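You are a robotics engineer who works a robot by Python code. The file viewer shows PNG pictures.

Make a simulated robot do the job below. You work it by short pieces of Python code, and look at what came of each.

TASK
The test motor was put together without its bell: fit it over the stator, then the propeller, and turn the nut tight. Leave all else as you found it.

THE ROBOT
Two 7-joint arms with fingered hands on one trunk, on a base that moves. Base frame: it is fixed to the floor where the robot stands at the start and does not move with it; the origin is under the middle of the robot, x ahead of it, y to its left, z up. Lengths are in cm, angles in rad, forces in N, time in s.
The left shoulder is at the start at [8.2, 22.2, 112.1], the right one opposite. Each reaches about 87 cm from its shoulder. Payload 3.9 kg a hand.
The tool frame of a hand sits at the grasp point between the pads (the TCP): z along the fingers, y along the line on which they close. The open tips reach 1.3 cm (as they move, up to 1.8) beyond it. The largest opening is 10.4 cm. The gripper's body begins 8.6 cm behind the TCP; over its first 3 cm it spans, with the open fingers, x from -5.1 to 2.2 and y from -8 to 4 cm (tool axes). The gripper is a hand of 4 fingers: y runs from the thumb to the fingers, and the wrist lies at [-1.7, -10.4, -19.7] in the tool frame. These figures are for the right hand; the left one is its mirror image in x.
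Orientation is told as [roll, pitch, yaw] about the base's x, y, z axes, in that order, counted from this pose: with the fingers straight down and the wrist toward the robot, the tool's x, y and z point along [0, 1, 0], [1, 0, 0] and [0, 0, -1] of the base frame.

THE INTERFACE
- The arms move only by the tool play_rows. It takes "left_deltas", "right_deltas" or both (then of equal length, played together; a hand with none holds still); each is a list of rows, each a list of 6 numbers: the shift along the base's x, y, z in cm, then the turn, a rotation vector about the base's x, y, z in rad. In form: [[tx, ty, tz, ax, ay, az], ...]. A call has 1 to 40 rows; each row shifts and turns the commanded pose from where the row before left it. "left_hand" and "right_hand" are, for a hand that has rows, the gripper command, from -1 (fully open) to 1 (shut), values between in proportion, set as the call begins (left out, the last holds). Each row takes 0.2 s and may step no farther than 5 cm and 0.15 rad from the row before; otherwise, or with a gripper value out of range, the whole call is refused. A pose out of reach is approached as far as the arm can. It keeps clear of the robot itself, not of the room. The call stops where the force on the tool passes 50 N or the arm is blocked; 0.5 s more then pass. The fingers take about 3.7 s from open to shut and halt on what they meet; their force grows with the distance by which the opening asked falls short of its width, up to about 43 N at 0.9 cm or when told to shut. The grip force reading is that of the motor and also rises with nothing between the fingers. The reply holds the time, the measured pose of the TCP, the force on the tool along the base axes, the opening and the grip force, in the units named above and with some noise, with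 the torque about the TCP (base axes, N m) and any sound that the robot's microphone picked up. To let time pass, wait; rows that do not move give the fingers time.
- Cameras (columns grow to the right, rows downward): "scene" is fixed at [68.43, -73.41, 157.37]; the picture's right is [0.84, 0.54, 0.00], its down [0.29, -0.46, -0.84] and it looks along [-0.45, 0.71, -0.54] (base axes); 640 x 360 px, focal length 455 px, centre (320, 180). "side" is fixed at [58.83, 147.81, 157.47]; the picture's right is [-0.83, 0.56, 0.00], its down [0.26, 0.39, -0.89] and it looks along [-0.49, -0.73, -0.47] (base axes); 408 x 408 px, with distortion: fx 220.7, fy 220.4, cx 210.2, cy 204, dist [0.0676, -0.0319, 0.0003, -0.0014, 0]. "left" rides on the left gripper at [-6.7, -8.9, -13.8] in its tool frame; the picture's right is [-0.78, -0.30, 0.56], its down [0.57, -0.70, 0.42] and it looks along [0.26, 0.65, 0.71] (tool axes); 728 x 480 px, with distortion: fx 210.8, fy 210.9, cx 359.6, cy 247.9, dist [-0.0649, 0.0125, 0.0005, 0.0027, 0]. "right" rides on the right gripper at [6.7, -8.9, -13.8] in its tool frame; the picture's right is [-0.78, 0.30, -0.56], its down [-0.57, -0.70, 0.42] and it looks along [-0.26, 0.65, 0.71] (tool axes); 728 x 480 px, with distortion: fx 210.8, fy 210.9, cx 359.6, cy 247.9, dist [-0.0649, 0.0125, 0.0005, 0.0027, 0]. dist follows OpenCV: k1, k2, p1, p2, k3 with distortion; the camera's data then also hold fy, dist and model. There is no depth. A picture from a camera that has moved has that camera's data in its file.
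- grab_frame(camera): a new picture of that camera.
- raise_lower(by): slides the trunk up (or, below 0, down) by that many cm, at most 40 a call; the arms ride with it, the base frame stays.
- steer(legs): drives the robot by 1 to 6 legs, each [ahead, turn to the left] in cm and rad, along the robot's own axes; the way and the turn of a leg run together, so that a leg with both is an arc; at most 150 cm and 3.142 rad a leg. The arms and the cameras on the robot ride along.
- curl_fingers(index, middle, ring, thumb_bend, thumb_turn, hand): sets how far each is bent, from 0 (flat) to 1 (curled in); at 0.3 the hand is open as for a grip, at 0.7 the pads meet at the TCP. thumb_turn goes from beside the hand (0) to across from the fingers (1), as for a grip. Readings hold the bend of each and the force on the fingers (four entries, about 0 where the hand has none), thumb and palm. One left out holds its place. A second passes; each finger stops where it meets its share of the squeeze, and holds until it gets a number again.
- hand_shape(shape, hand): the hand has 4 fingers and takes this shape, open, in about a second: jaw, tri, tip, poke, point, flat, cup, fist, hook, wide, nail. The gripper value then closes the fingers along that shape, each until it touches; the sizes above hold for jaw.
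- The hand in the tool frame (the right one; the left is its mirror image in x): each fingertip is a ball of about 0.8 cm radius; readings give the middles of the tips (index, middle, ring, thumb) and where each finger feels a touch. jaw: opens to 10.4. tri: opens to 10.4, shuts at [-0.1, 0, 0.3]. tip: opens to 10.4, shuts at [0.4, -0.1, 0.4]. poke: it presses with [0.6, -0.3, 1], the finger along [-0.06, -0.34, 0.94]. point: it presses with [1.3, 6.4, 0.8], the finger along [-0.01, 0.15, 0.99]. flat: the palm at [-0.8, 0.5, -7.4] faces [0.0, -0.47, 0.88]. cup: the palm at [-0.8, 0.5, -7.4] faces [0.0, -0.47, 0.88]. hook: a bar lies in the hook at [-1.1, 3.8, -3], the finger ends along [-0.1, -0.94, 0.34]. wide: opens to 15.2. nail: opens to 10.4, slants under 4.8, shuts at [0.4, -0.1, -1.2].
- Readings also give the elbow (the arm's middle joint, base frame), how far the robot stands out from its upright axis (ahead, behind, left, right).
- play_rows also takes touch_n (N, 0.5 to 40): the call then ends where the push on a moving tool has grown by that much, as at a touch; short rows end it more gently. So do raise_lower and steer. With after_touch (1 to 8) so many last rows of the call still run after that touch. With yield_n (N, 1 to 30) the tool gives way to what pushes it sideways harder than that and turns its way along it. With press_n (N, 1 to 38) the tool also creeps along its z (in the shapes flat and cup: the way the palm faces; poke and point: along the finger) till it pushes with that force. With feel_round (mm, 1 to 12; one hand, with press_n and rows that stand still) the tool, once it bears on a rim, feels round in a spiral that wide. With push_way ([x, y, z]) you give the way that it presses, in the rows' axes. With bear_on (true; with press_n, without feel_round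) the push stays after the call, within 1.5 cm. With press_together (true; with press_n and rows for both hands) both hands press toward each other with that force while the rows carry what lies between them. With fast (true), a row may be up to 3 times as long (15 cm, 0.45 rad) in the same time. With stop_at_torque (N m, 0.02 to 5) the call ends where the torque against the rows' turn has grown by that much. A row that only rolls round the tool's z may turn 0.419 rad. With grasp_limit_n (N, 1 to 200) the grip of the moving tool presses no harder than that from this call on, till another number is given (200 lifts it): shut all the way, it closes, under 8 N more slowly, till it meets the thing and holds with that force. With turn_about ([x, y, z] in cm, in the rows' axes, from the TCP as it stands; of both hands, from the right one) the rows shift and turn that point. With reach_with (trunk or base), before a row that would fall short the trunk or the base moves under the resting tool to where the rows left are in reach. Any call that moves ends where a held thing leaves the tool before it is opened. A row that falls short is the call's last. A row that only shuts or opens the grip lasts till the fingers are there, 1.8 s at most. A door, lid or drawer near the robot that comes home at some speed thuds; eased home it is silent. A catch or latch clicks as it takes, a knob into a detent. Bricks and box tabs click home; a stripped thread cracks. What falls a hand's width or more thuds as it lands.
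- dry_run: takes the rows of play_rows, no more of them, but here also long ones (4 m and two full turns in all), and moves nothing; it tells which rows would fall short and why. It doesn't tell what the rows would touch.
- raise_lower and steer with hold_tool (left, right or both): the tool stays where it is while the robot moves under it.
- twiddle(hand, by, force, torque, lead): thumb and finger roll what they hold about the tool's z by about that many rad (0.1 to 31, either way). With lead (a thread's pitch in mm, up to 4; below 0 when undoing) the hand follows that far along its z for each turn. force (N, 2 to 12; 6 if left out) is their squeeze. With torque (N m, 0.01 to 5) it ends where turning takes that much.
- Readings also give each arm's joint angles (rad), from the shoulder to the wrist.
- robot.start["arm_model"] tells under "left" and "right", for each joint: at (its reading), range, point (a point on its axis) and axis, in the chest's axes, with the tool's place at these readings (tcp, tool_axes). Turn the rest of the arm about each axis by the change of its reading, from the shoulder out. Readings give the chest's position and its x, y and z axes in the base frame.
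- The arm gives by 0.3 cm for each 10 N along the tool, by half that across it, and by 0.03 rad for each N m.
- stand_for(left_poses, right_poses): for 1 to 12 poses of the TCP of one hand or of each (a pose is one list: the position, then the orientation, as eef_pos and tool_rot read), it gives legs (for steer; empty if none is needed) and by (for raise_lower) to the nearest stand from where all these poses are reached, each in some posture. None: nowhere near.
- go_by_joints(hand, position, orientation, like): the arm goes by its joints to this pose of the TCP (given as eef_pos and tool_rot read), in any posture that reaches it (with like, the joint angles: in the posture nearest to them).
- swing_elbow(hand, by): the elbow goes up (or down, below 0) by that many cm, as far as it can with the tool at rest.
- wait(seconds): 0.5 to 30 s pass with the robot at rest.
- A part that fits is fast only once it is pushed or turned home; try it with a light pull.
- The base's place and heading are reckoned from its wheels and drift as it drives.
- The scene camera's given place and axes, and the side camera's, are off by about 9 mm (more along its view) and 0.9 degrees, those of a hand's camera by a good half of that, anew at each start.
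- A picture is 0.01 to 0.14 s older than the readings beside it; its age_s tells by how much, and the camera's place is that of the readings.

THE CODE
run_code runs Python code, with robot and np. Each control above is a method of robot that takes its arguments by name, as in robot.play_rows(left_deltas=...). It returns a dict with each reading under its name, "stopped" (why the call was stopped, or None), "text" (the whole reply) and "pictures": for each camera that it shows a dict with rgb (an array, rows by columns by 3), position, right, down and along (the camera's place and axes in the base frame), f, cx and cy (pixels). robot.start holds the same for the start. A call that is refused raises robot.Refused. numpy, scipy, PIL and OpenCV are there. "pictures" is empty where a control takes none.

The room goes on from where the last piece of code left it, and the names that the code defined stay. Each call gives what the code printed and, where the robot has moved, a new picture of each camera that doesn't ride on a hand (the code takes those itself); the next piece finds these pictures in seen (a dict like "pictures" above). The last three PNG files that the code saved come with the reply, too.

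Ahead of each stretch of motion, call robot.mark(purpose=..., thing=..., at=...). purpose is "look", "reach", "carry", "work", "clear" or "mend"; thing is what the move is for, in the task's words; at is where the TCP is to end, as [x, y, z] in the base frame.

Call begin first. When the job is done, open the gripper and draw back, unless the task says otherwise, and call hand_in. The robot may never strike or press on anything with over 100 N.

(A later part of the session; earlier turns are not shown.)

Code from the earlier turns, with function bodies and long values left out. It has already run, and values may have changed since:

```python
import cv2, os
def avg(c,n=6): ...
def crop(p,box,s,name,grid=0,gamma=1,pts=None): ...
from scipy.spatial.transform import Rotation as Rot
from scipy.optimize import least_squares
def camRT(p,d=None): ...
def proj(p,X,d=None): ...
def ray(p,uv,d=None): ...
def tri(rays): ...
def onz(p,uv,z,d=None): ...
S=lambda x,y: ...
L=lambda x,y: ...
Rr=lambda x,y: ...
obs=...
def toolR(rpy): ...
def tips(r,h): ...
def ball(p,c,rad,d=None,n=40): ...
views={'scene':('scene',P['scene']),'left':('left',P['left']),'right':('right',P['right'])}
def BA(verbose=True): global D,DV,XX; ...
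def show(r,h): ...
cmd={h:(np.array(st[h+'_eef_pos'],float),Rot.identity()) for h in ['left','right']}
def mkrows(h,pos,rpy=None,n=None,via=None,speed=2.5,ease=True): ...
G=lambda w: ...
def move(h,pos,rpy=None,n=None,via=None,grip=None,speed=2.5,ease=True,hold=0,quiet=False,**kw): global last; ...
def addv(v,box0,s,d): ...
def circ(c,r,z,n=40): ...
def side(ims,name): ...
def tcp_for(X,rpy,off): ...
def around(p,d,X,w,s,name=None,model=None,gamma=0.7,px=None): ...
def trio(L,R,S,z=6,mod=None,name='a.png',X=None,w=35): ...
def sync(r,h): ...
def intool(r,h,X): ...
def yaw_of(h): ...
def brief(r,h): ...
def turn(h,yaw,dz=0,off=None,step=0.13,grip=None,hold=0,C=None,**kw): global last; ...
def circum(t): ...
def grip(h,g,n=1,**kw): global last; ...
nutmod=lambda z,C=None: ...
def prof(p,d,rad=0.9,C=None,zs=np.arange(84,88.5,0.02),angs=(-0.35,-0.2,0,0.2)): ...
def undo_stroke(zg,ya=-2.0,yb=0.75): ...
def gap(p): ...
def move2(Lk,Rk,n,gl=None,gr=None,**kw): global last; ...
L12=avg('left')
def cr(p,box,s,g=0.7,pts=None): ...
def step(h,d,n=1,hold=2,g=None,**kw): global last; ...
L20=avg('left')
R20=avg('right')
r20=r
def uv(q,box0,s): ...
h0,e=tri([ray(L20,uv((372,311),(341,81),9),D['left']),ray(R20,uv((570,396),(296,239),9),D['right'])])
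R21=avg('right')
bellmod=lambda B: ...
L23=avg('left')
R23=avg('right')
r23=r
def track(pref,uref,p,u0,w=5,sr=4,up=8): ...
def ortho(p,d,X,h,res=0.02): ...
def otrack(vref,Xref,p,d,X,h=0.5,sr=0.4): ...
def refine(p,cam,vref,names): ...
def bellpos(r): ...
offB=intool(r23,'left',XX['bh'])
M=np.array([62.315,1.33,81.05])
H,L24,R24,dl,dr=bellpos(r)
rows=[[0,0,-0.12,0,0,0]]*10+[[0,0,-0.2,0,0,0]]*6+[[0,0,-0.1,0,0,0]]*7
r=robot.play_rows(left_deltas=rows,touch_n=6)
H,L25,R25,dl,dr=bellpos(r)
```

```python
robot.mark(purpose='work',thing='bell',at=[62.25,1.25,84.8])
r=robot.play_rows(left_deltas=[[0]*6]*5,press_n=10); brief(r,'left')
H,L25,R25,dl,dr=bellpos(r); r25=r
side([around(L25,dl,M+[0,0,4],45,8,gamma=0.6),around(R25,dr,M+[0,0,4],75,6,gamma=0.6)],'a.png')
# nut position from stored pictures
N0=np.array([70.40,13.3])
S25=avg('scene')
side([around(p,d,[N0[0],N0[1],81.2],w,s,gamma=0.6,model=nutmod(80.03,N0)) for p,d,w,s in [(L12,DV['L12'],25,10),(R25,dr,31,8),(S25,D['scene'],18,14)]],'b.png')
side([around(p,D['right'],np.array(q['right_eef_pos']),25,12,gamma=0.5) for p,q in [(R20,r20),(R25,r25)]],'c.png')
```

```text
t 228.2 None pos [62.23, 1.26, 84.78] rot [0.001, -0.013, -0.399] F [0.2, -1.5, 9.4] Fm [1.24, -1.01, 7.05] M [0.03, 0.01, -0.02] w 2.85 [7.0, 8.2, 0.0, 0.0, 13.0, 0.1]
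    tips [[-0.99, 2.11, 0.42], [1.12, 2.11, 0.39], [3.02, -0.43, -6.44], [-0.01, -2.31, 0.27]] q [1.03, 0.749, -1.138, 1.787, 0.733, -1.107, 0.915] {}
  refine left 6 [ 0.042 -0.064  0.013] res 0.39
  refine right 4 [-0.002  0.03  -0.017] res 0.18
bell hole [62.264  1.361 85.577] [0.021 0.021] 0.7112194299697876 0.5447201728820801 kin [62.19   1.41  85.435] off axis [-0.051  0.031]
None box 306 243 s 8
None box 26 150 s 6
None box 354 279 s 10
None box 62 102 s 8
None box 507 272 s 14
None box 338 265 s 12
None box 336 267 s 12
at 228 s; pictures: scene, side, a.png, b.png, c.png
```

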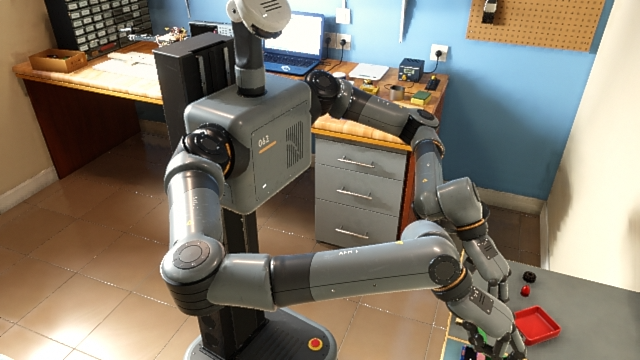

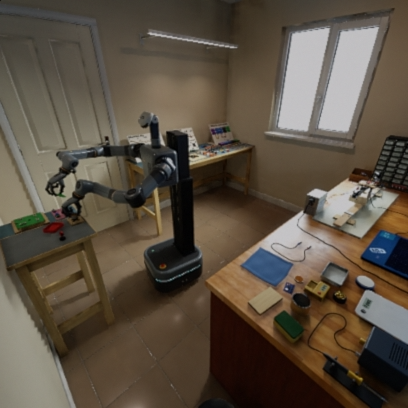

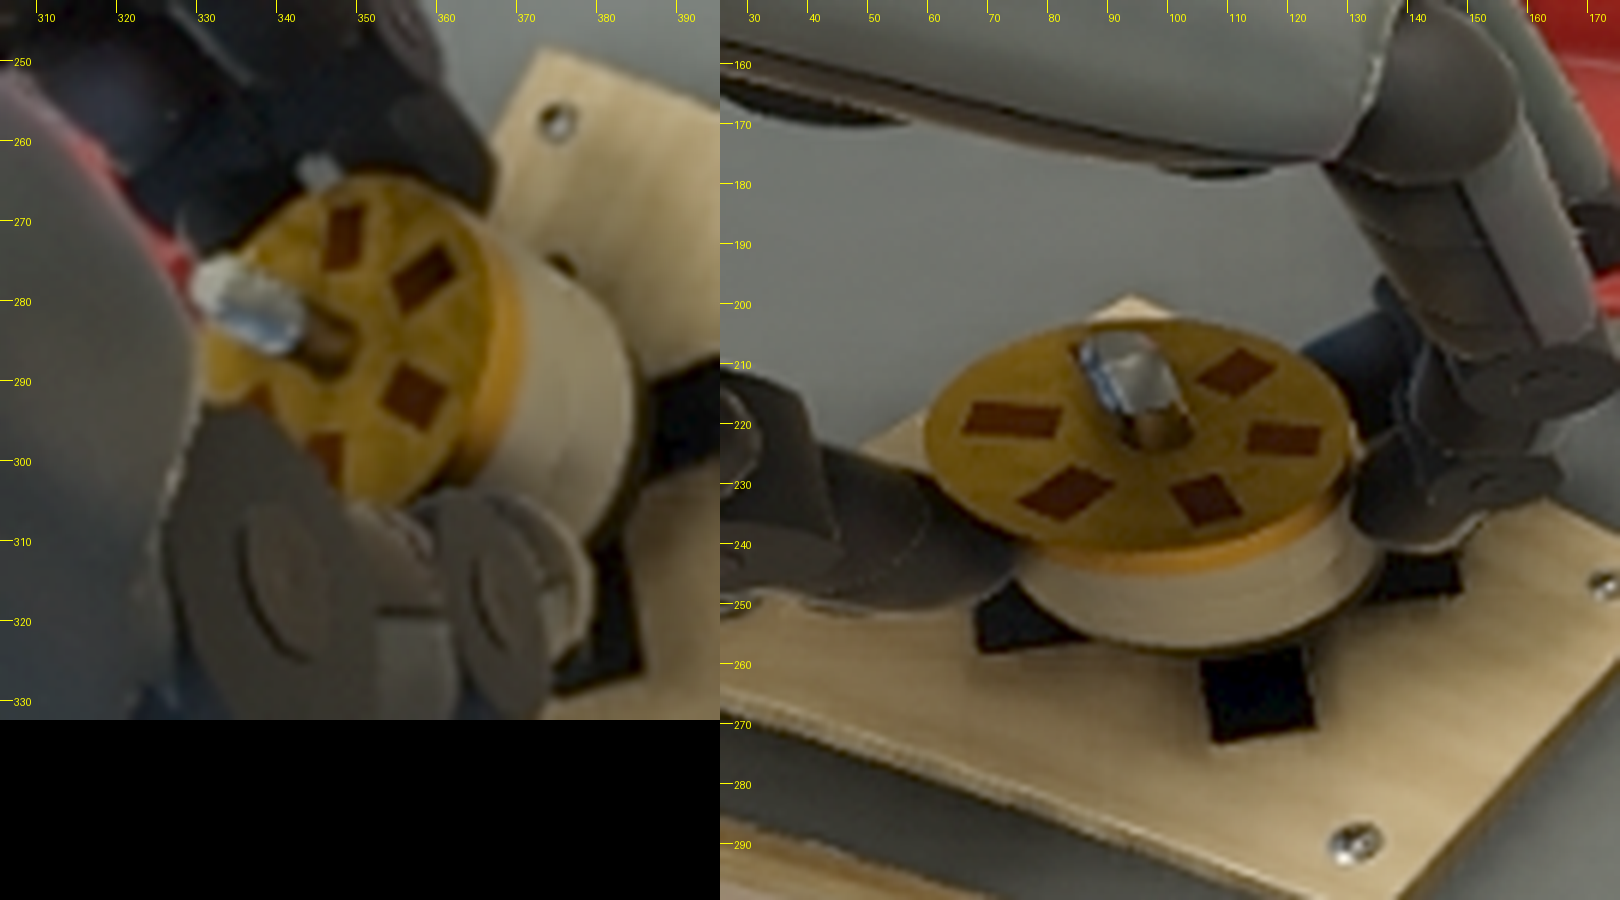

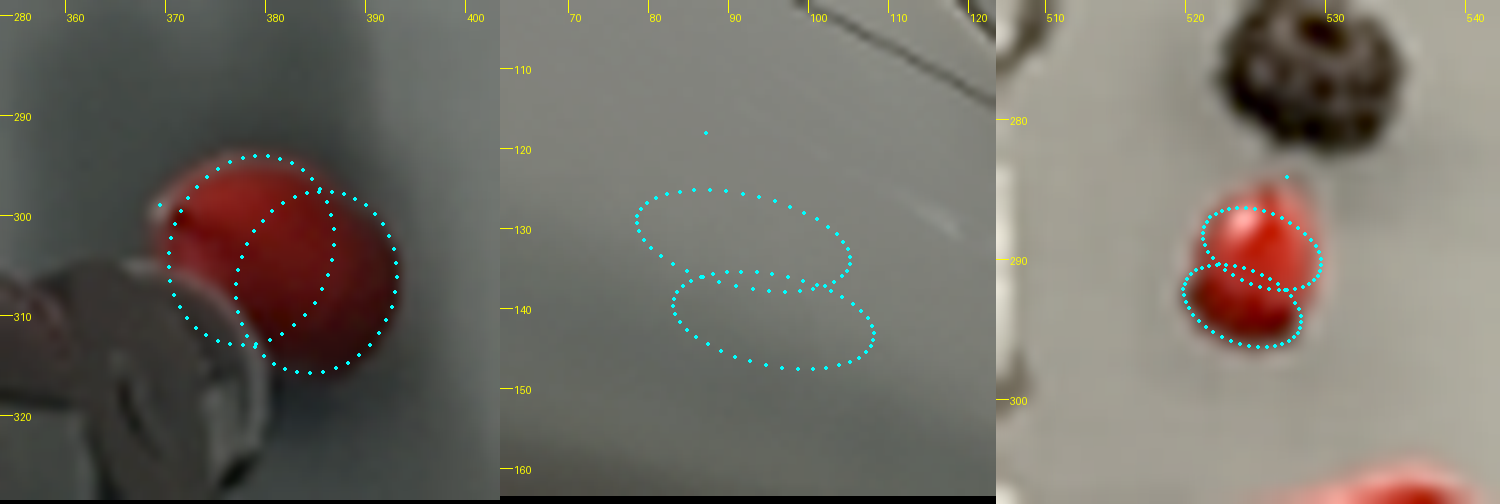

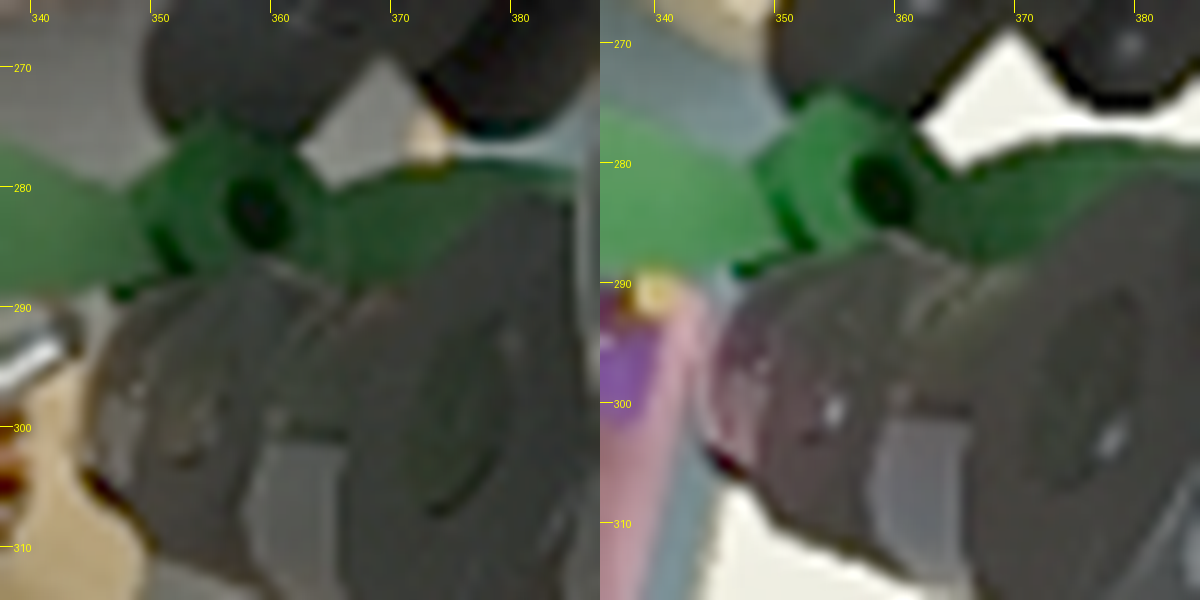

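```python
robot.mark(purpose='clear',thing='bell',at=[62.3,1.3,90.5])
r=robot.play_rows(left_deltas=[[0]*6],left_hand=G(5.0)); brief(r,'left'); sync(r,'left')
p=cmd['left'][0]
YN=[0,0,-0.8]; offT=np.array([0.16,0.1,0.38])
TN=tcp_for([N0[0],N0[1],80.97],YN,offT)
robot.mark(purpose='carry',thing='propeller',at=[61.62,0.85,87.0])
rl,nl=mkrows('left',TN+[0,0,5],YN,n=13,via=[p+[0,0,5],p+[0,0,9],[66,8,92],[70.3,13.2,90]])
rr,nr=mkrows('right',[61.62,0.85,89.6],n=13,via=[[63,-6,95],[61.62,0.85,93]])
rl=rl+[[0]*6]*5; rr=[[0]*6]*5+rr
t=robot.dry_run(left_deltas=rl,right_deltas=rr)['text']; print(t); assert 'every row' in t
r=robot.play_rows(left_deltas=rl,right_deltas=rr); cmd['left']=nl; cmd['right']=nr; brief(r,'left'); brief(r,'right')
L26=avg('left'); R26=avg('right'); S26=avg('scene'); r26=r
dl=refine(L26,'left','L23',['s_nr','s_nl','s_fl','c_nr','c_nl','b1']); dr=refine(R26,'right','R23',['s_nr','s_nl','c_nr','c_nl'])
side([around(p,d,M+[0,0,6.5],30,15,gamma=0.45) for p,d in [(L26,dl),(R26,dr)]],'b.png')
side([around(p,d,M+[0,0,7],105,4,gamma=0.6) for p,d in [(L26,dl),(R26,dr)]],'a.png')
side([around(S26,D['scene'],M+[0,0,7],30,12),around(L26,dl,[N0[0],N0[1],81.2],30,12,model=nutmod(80.03,N0))],'c.png')
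```

```text
t 230.4 None pos [62.39, 1.24, 84.94] rot [0.001, -0.013, -0.399] F [1.0, 0.0, 0.0] Fm [-0.13, -0.37, 0.42] M [0.0, 0.0, 0.01] w 4.92 [0.1, 0.1, 0.0, 0.1, 0.0, 0.0]
    tips [[-1.0, 3.24, 0.44], [1.11, 3.31, 0.4], [2.97, -0.74, -5.53], [-0.06, -3.38, 0.32]] q [1.031, 0.749, -1.134, 1.789, 0.735, -1.108, 0.915] {}
every row is in reach
left fingertips at the last pose, as now bent (base frame): [[71.5, 10.3, 85.2], [73.1, 11.7, 85.2], [71.7, 15.8, 91.2], [67.6, 15.7, 85.4]]
right fingertips at the last pose, as now bent (base frame): [[63.4, 1.8, 89.1], [65.1, 0.1, 89.4], [60.7, -2.2, 94.9], [60.8, 1.1, 89.2]]
t 234.5 None pos [69.97, 13.05, 85.54] rot [-0.004, 0.009, -0.795] F [-0.8, 0.2, 0.3] Fm None M [0.01, 0.03, 0.01] w 4.94 [0.1, 0.0, 0.0, 0.1, 0.0, 0.0]
    tips [[-1.0, 3.24, 0.44], [1.11, 3.31, 0.4], [2.99, -0.68, -5.37], [-0.06, -3.38, 0.32]] q [1.079, 0.845, -0.991, 1.415, 1.388, -0.953, -0.093] {}
t 234.5 None pos [61.67, 0.95, 89.54] rot [-0.002, -0.066, 0.078] F [0.5, -0.5, 0.2] Fm None M [0.01, 0.01, 0.0] w 1.23 [4.5, 0.0, 0.0, 0.0, 4.5, 0.0]
    tips [[0.85, 1.95, 0.57], [-1.12, 3.37, 0.44], [-3.06, -0.7, -5.43], [0.3, -0.77, 0.27]] q [1.26, 0.714, -1.063, 1.585, -2.33, 1.295, -2.087] {}
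  refine left 2 [ 0.021 -0.018  0.03 ] res 0.15
  refine right 2 [-0.025 -0.049  0.24 ] res 1.08
None box 457 101 s 15
None box 318 260 s 15
None box 381 19 s 4
None box 246 183 s 4
None box 451 257 s 12
None box 348 271 s 12
at 234 s; pictures: scene, side, b.png, a.png, c.png
```

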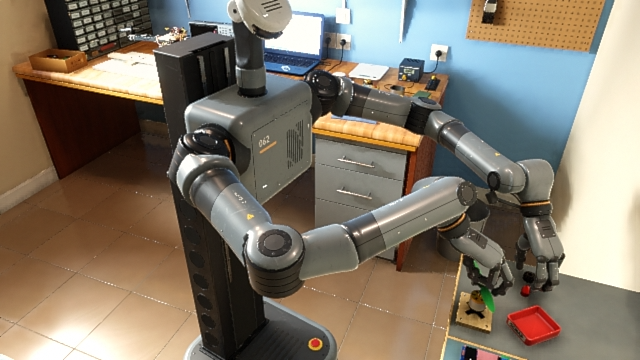

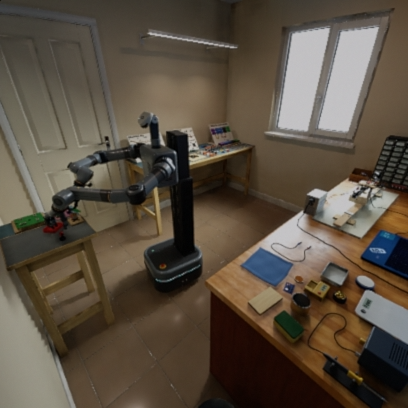

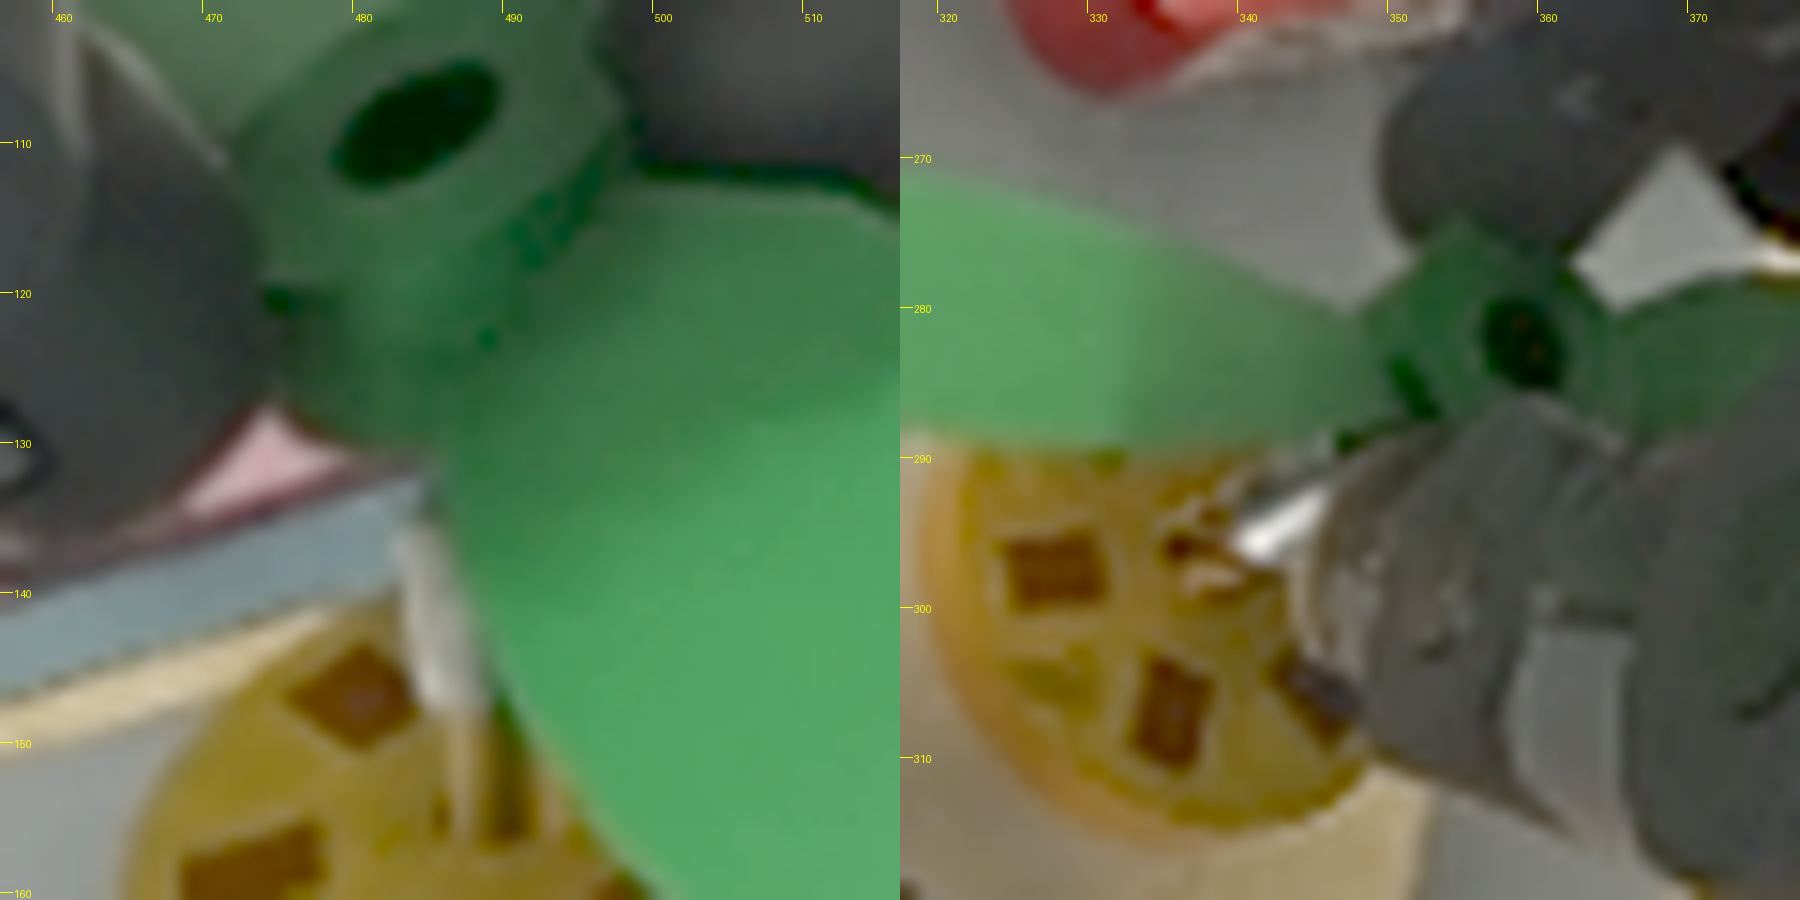

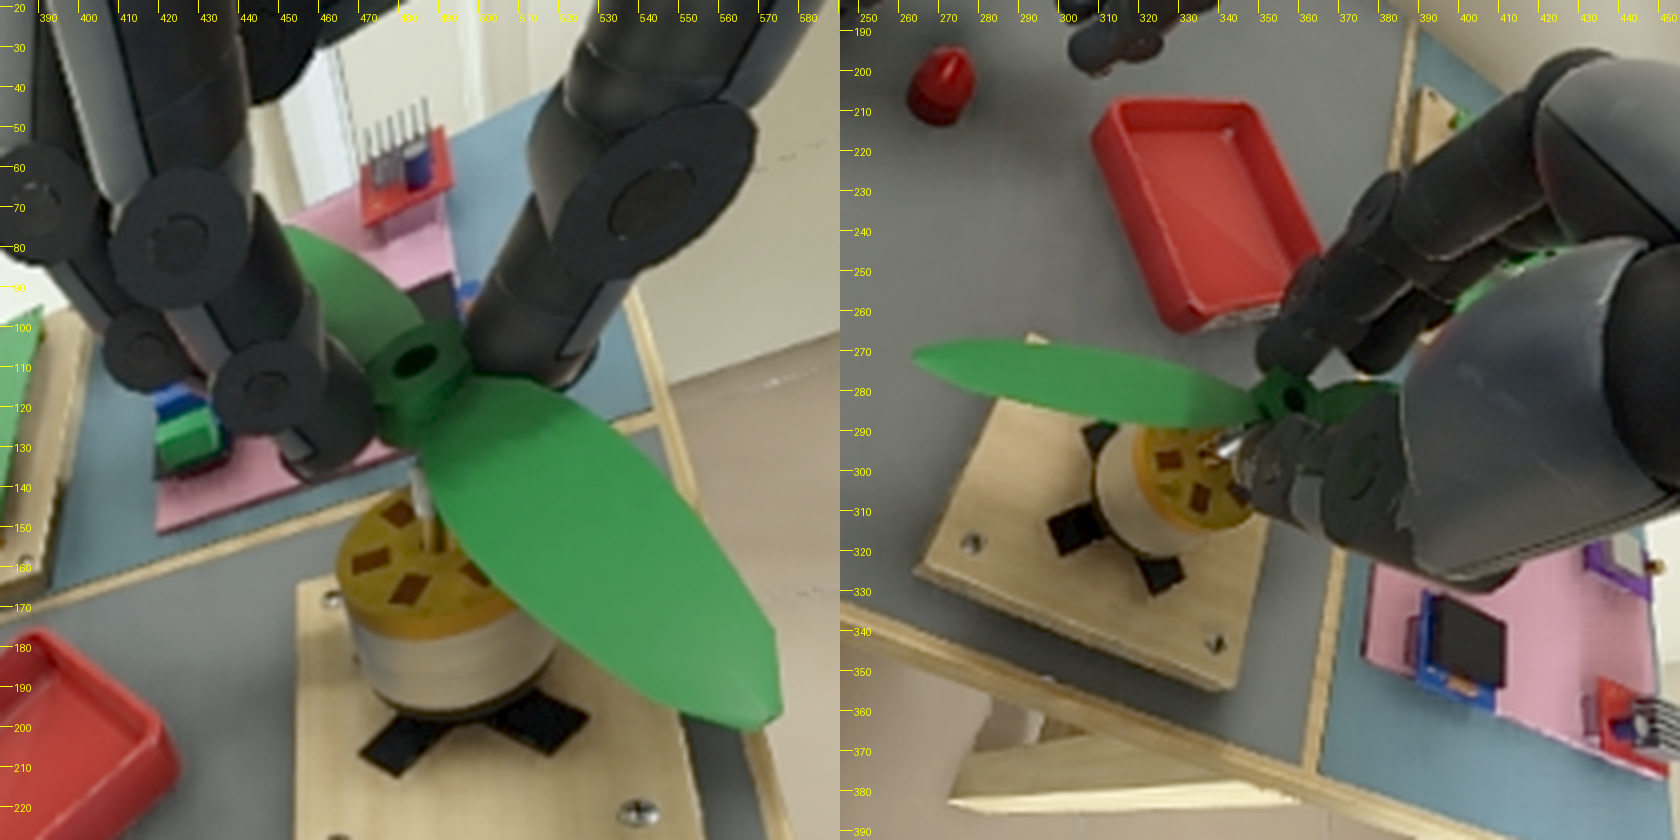

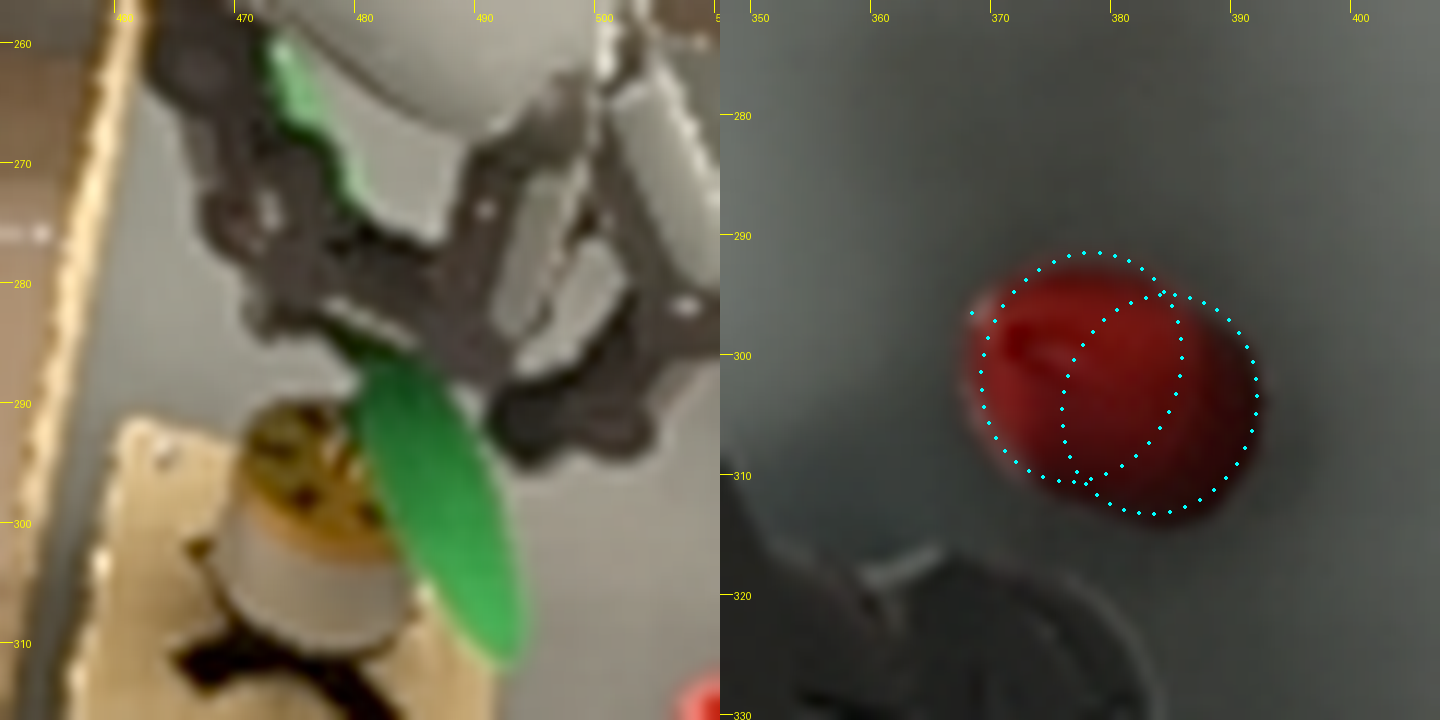

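```python
def pnp(p,cam,d):
    d0=D[cam]; Xs=np.array([XX[k] for k in d]); U=np.array(list(d.values()))
    f=lambda e:np.r_[((proj(p,Xs,d0+e)-U)/0.4).ravel(),e/[.08,.08,.08,.002,.002,.002]]
    s=least_squares(f,np.zeros(6)); print(cam,s.x,s.fun[:-6]*.4); return d0+s.x
views['L26']=('left',L26); views['R26']=('right',R26)
dl=refine(L26,'left','L13',['s_nl','s_fl','s_fr','c_fl','c_nl','c_fr','b1'])
dr=refine(R26,'right','R13',['s_nr','s_nl','c_nr','c_nl'])
dl2=pnp(L26,'left',{'s_nl':uv((638,812),(381,19),4),'s_fr':uv((333,599),(381,19),4),'c_fr':uv((296,583),(381,19),4),'b1':uv((26,560),(381,19),4)})
DV['L26']=dl; DV['R26']=dr
def holecontour(p,u0,w,up=10):
    g=np.arange(-w*up,w*up+1)/up; X,Y=np.meshgrid(u0[0]+g,u0[1]+g)
    a=cv2.remap(p['rgb'].astype(np.float32)@np.array([.3,.6,.1],np.float32),X.astype(np.float32),Y.astype(np.float32),cv2.INTER_CUBIC)
    c=w*up; lo=a[c-8:c+9,c-8:c+9].mean(); hi=np.median(a[a>lo*1.4]); th=(lo+hi)/2
    n,lab=cv2.connectedComponents((a<th).astype(np.uint8)); m=(lab==lab[c,c]).astype(np.uint8)
    cs=max(cv2.findContours(m,cv2.RETR_EXTERNAL,cv2.CHAIN_APPROX_NONE)[0],key=len)[:,0]
    return cs[::6]/up-w+u0
def fithub(L,dl,ul,R,dr,ur):
    cl=holecontour(L,np.array(ul),8); crr=holecontour(R,np.array(ur),5)
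    h,e=tri([ray(L,cl.mean(0),dl),ray(R,crr.mean(0),dr)])
    rays=[ray(L,u,dl) for u in cl]+[ray(R,u,dr) for u in crr]
    T=np.array([a for a,b in rays]);V=np.array([b for a,b in rays])
    def f(x):
        n=np.array([x[3],x[4],1]);n/=np.linalg.norm(n)
        Q=T+V*(((x[:3]-T)@n)/(V@n))[:,None]; return np.linalg.norm(Q-x[:3],axis=1)-x[5]
    s=least_squares(f,np.r_[h,0,0,0.3],loss='soft_l1',f_scale=0.02); print('hub',h,e,s.x,s.fun.std())
    return s.x,cl,crr
x,cl,crr=fithub(L26,dl,uv((415,126),(457,101),15),R26,dr,uv((622,345),(318,260),15))
def hubmod(x):
    n=np.array([x[3],x[4],1]);n/=np.linalg.norm(n); a=np.cross(n,[1,0,0]);a/=np.linalg.norm(a);b=np.cross(n,a)
    th=np.linspace(0,2*np.pi,40,endpoint=False); C=np.outer(np.cos(th),a)+np.outer(np.sin(th),b)
    return np.vstack([x[:3]+x[5]*C[::2],x[:3]+0.77*C,x[:3]-0.8*n+0.77*C])
sh=np.vstack([circ(M,0.25,z,16) for z in (85.53,86.4,87.25)])
side([around(p,d,M+[0,0,7],30,15,gamma=0.45,model=np.vstack([hubmod(x),sh])) for p,d in [(L26,dl),(R26,dr)]],'b.png')
t1,e=tri([ray(L26,uv((772,722),(381,19),4),dl),ray(R26,uv((72,358),(246,183),4),dr)]); print('near',t1,e)
```

```text
refine left 4 [0.047 0.023 0.034] res 0.81
  refine right 4 [-0.091 -0.045  0.077] res 0.39
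left [ 0.001 -0.005  0.021  0.     0.     0.   ] [-0.109 -0.077  0.251 -0.326 -0.02   0.291 -0.114  0.191]
hub [62.314  1.496 89.324] [0.12428253015873993, 0.12428253015872837] [62.304  1.467 89.306 -0.731  1.09   0.291] 0.0908217626878319
None box 456 93 s 15
None box 322 258 s 15
near [58.264  7.982 88.899] [0.045147254351555706, 0.045147254351552396]
at 234 s; pictures: b.png
```

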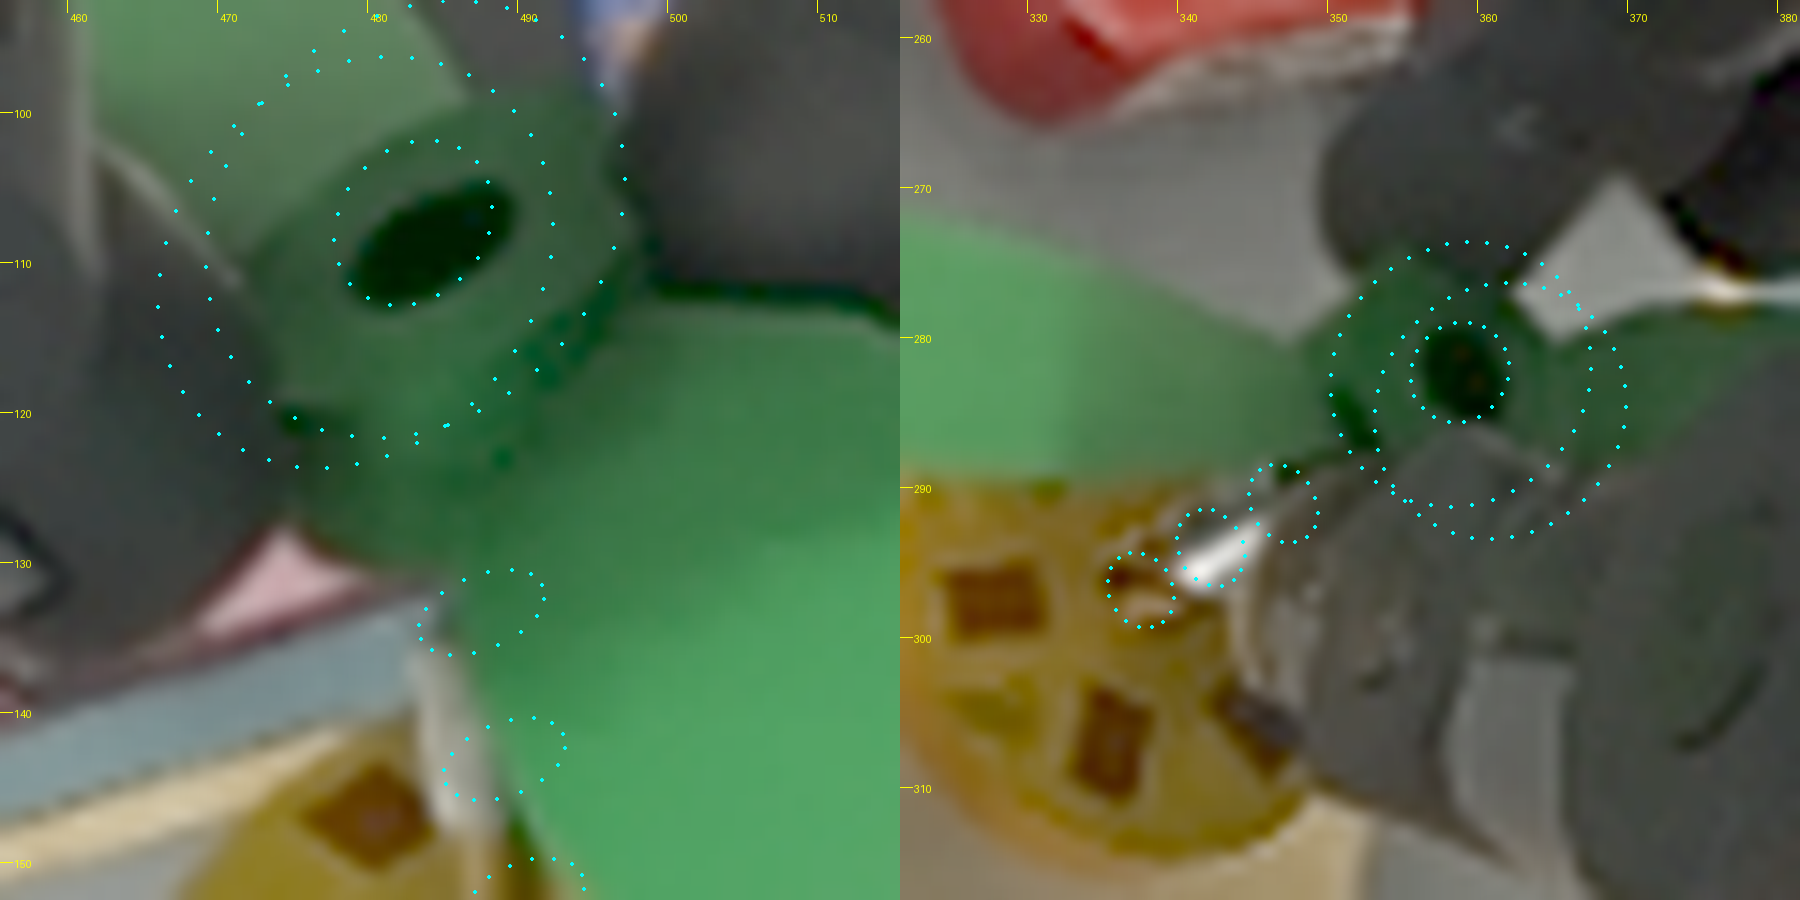

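```python
ul=uv((415,126),(457,101),15); ur=uv((622,345),(318,260),15)
print(cl.mean(0),ul,crr.mean(0),ur)
Xk=np.array(r26['right_eef_pos'])+toolR(r26['right_tool_rot'])@intool(r20,'right',h0); print('kin',Xk)
for a,b in [(dl,dr),(dl2,dr),(D['left'],D['right'])]:
    print(tri([ray(L26,ul,a),ray(R26,ur,b)]))
for z in [88.9,89.0,89.1,89.2,89.3]: print(z,onz(L26,ul,z,dl2),onz(R26,ur,z,dr))
print(camRT(L26,dl2)[1],camRT(R26,dr)[1])
side([around(p,d,M+[0,0,7],30,15,gamma=0.45,model=sh,px=c) for p,d,c in [(L26,dl2,cl),(R26,dr,crr)]],'b.png')
```

```text
[484.336 108.846] (484.1666666666667, 108.9) [359.944 281.173] (358.9666666666667, 282.5)
kin [62.408  1.284 89.027]
(array([62.295,  1.447, 89.226]), [0.056720006188415384, 0.056720006188447324])
(array([62.29,  1.45, 89.27]), [0.03164026570804926, 0.031640265708077306])
(array([62.328,  1.274, 89.184]), [0.06004911125098353, 0.06004911125097582])
88.9 [62.374  0.962 88.9  ] [62.628  1.272 88.9  ]
89.0 [62.344  1.105 89.   ] [62.547  1.315 89.   ]
89.1 [62.314  1.248 89.1  ] [62.466  1.358 89.1  ]
89.2 [62.284  1.391 89.2  ] [62.385  1.401 89.2  ]
89.3 [62.254  1.534 89.3  ] [62.304  1.443 89.3  ]
[59.484 14.764 98.553] [ 51.47    7.15  102.656]
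None box 456 94 s 15
None box 322 258 s 15
at 234 s; pictures: b.png
```

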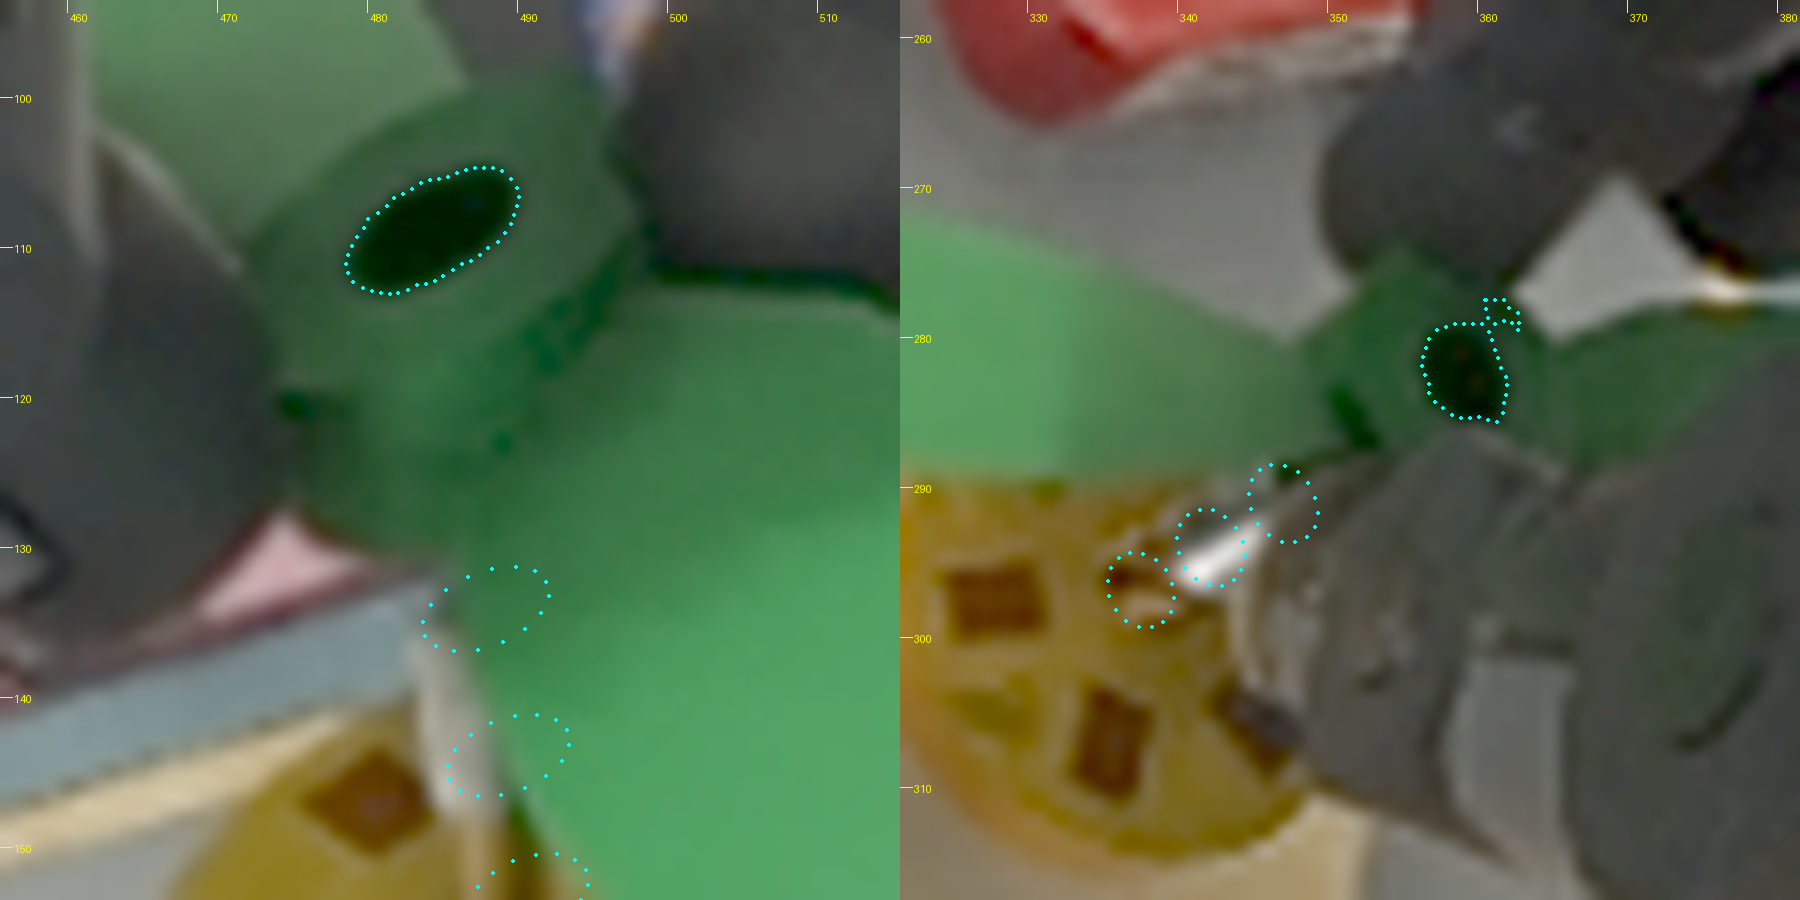

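```python
def fittilt(L,dl,cl,z):
    rays=[ray(L,u,dl) for u in cl]; T=np.array([a for a,b in rays]);V=np.array([b for a,b in rays]); h=onz(L,cl.mean(0),z,dl)
    def f(x):
        n=np.array([x[2],x[3],1]);n/=np.linalg.norm(n); c=np.array([x[0],x[1],z])
        Q=T+V*(((c-T)@n)/(V@n))[:,None]; return np.linalg.norm(Q-c,axis=1)-x[4]
    s=least_squares(f,[h[0],h[1],0,0,0.3]); print(s.x,s.fun.std()); return np.r_[s.x[:2],z,s.x[2:]]
x=fittilt(L26,dl2,cl,89.28)
x20=fittilt(L20,D['left'],holecontour(L20,np.array(uv((372,311),(341,81),9)),6),89.9)
ims=[]
for xx in [x,np.r_[x[:3],0,0,x[5]]]:
    ims+=[around(p,d,M+[0,0,7.6],20,12,gamma=0.45,model=hubmod(xx)) for p,d in [(L26,dl2),(R26,dr)]]
side(ims,'b.png')
```

```text
[62.255  1.503  0.073  0.024  0.312] 0.006832770131716068
[62.151  1.616  0.049  0.016  0.289] 0.0060485206926188554
None box 465 96 s 12
None box 336 266 s 12
None box 465 96 s 12
None box 336 266 s 12
at 234 s; pictures: b.png
```

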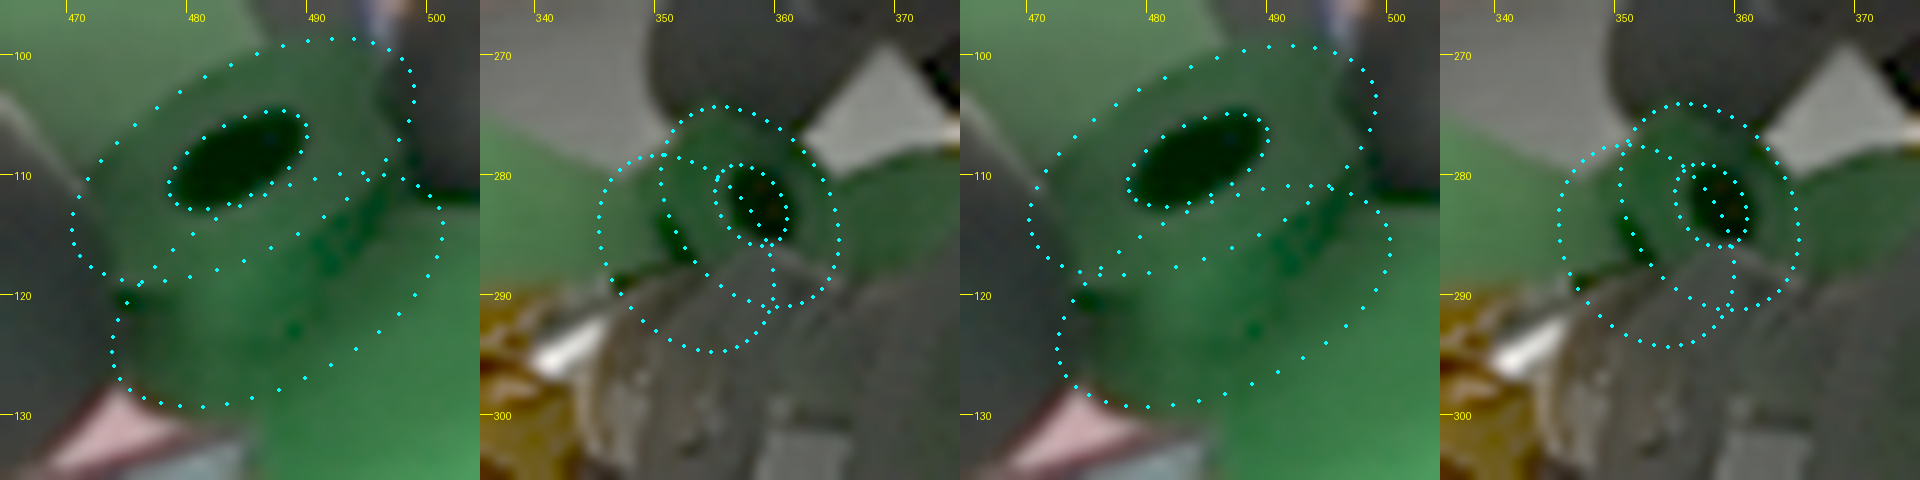

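```python
offH=intool(r26,'right',[62.28,1.46,89.27]); print(offH)
sync(r26,'right')
YH=(Rot.from_rotvec([0.04,-0.08,0])*cmd['right'][1]).as_euler('xyz')
TH=tcp_for([M[0],M[1],88.5],YH,offH); print(TH,YH)
r=move('right',TH,YH,n=4,quiet=True); brief(r,'right')
def hubpos(r):
    L=avg('left');R=avg('right')
    a=refine(L,'left','L26',['s_nl','s_fl','s_fr','c_fl','c_nl','c_fr','b1']); b=refine(R,'right','R26',['s_nr','s_nl','c_nr','c_nl'])
    X=np.array(r['right_eef_pos'])+toolR(r['right_tool_rot'])@offH
    c=holecontour(L,proj(L,X,a)[0],8)
    u,m=track(R26,ur,R,ur,w=4,sr=2)
    H,e=tri([ray(L,c.mean(0),a),ray(R,u,b)])
    t,v=ray(R,u,b); H2=t+v*np.linalg.norm(np.array([62.29,1.45,89.27])-camRT(R26,DV['R26'])[1])
    print('kin',X,'tri',H,np.round(e,3),'rigid',H2,'slip',u-ur); fittilt(L,a,c,H[2])
    return L,R,a,b
DV['L26']=dl2
L27,R27,a,b=hubpos(r)
side([around(p,d,M+[0,0,7],30,15,gamma=0.45,model=np.vstack([sh,circ(M,0.3,88.5,20)])) for p,d in [(L27,a),(R27,b)]],'b.png')
```

```text
[0.462 0.629 0.311]
[61.686  0.811 88.7  ] [ 0.032 -0.149  0.074]
t 235.6 None pos [61.65, 0.77, 88.73] rot [0.035, -0.15, 0.073] F [-0.5, 0.6, -0.4] Fm None M [-0.01, 0.0, -0.03] w 1.23 [4.4, 0.0, 0.1, 0.0, 4.5, 0.0]
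    tips [[0.85, 1.95, 0.57], [-1.12, 3.37, 0.44], [-3.06, -0.7, -5.43], [0.3, -0.77, 0.27]] q [1.203, 0.745, -1.052, 1.665, -2.431, 1.246, -2.018] {}
  refine left 7 [0.012 0.01  0.035] res 0.27
  refine right 4 [ 0.024 -0.007  0.014] res 0.48
kin [62.279  1.289 88.532] tri [62.277  1.232 88.535] [0.043 0.043] rigid [62.276  1.226 88.593] slip [0.125 0.   ]
[62.25   1.288 -0.005 -0.062  0.323] 0.0057775030652643
None box 456 94 s 15
None box 325 254 s 15
at 236 s; pictures: scene, side, b.png
```

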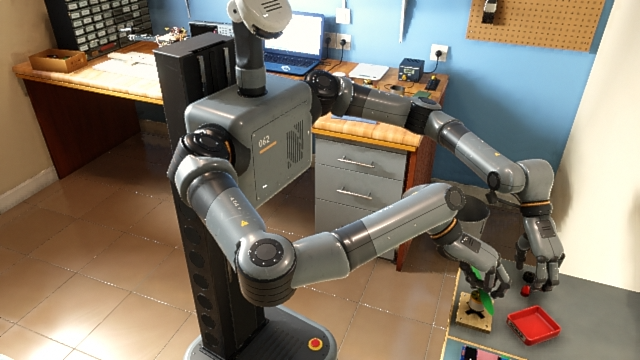

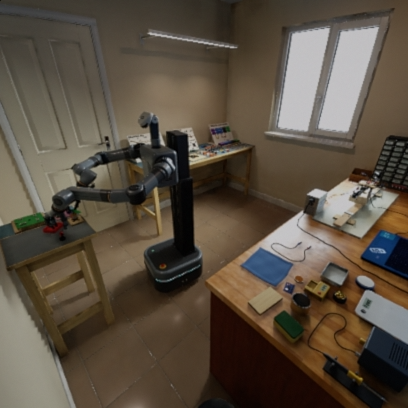

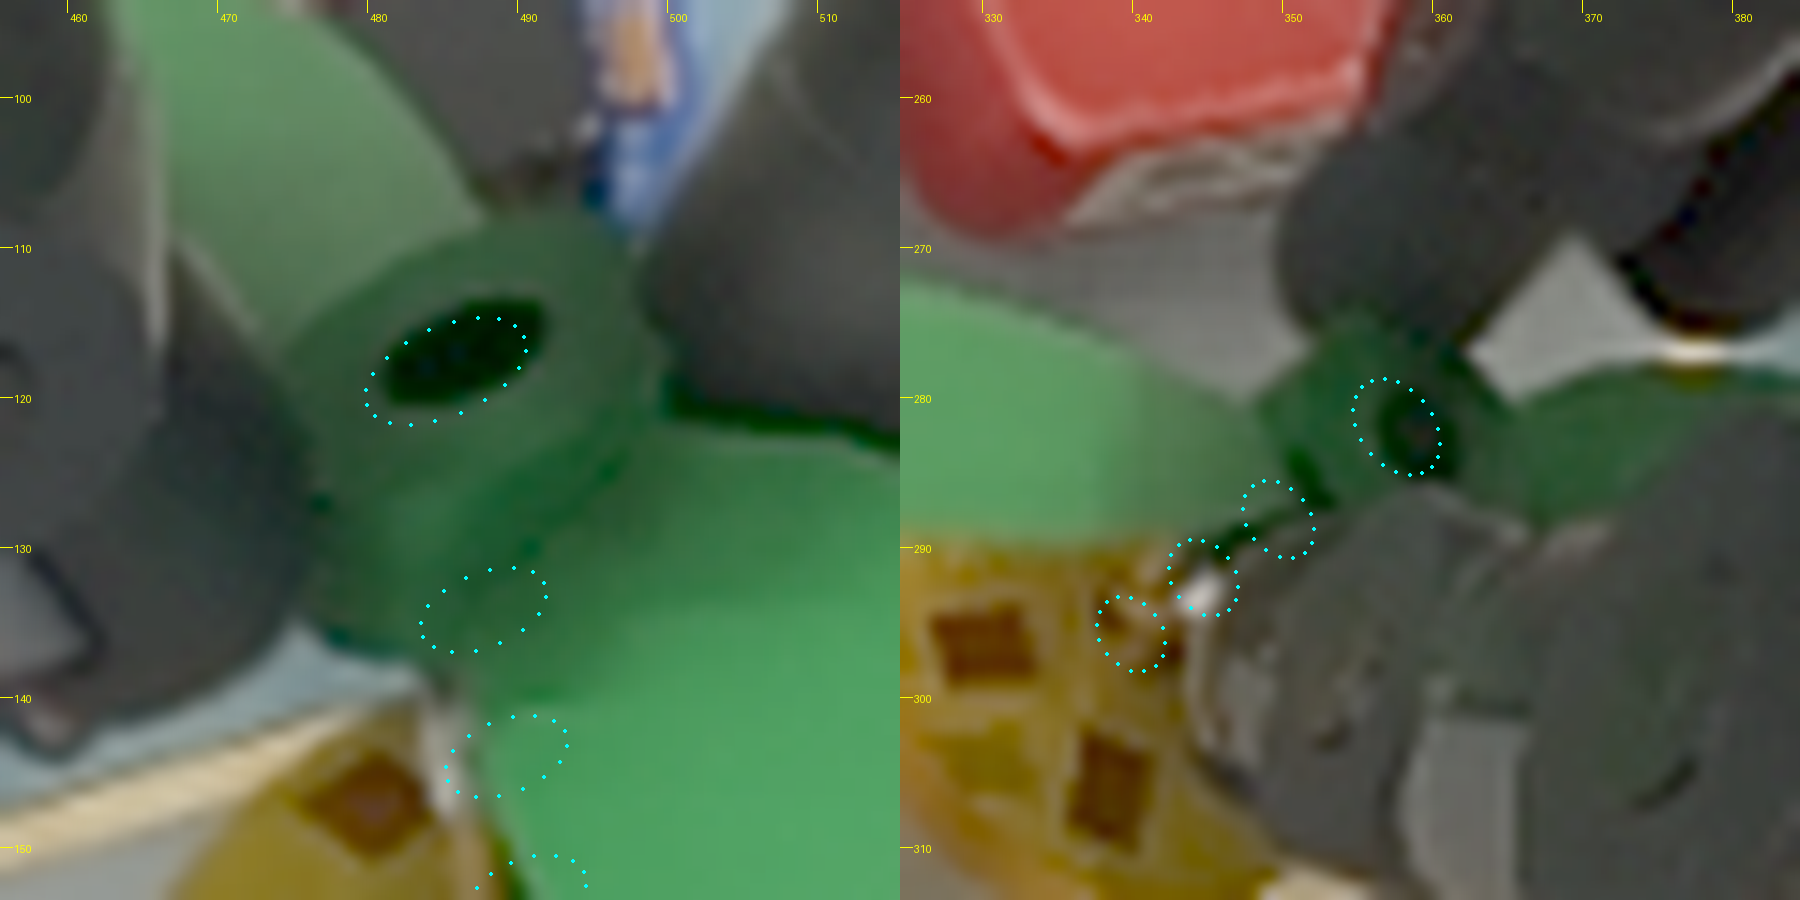

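```python
rows=[[0.07,0.06,-0.04,0,0,0]]+[[0,0,-0.08,0,0,0]]*9+[[0,0,-0.14,0,0,0]]*9
r=robot.play_rows(right_deltas=rows,touch_n=2.2); brief(r,'right'); print(r.get('right_touch')); sync(r,'right')
print('hub top',np.array(r['right_eef_pos'])+toolR(r['right_tool_rot'])@offH)
L28=avg('left'); R28=avg('right'); S28=avg('scene'); r28=r
side([around(p,d,M+[0,0,5.5],32,14,gamma=0.45) for p,d in [(L28,a),(R28,b)]],'b.png')
```

```text
t 239.6 stopped in row 17 (right hand): the force on the tool changed by as much as was asked; the commanded pose now lies on the row's line, as far along as the tool got pos [61.75, 0.8, 87.35] rot [0.035, -0.149, 0.073] F [0.2, 0.1, -0.7] Fm None M [0.0, 0.01, -0.02] w 1.24 [4.2, 0.0, 0.0, 0.0, 5.1, 0.0]
    tips [[0.85, 1.95, 0.57], [-1.12, 3.37, 0.44], [-3.06, -0.7, -5.43], [0.26, -0.74, 0.34]] q [1.187, 0.737, -1.07, 1.653, -2.452, 1.223, -2.007] {'stopped in row 17 (right hand)': "the force on the tool changed by as much as was asked; the commanded pose now lies on the row's line, as far along as the tool got"}
[[0.84, 1.42, 0.58], None, None, [0.27, -0.08, 0.38]]
hub top [62.379  1.319 87.152]
None box 457 110 s 14
None box 322 254 s 14
at 240 s; pictures: scene, side, b.png
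```

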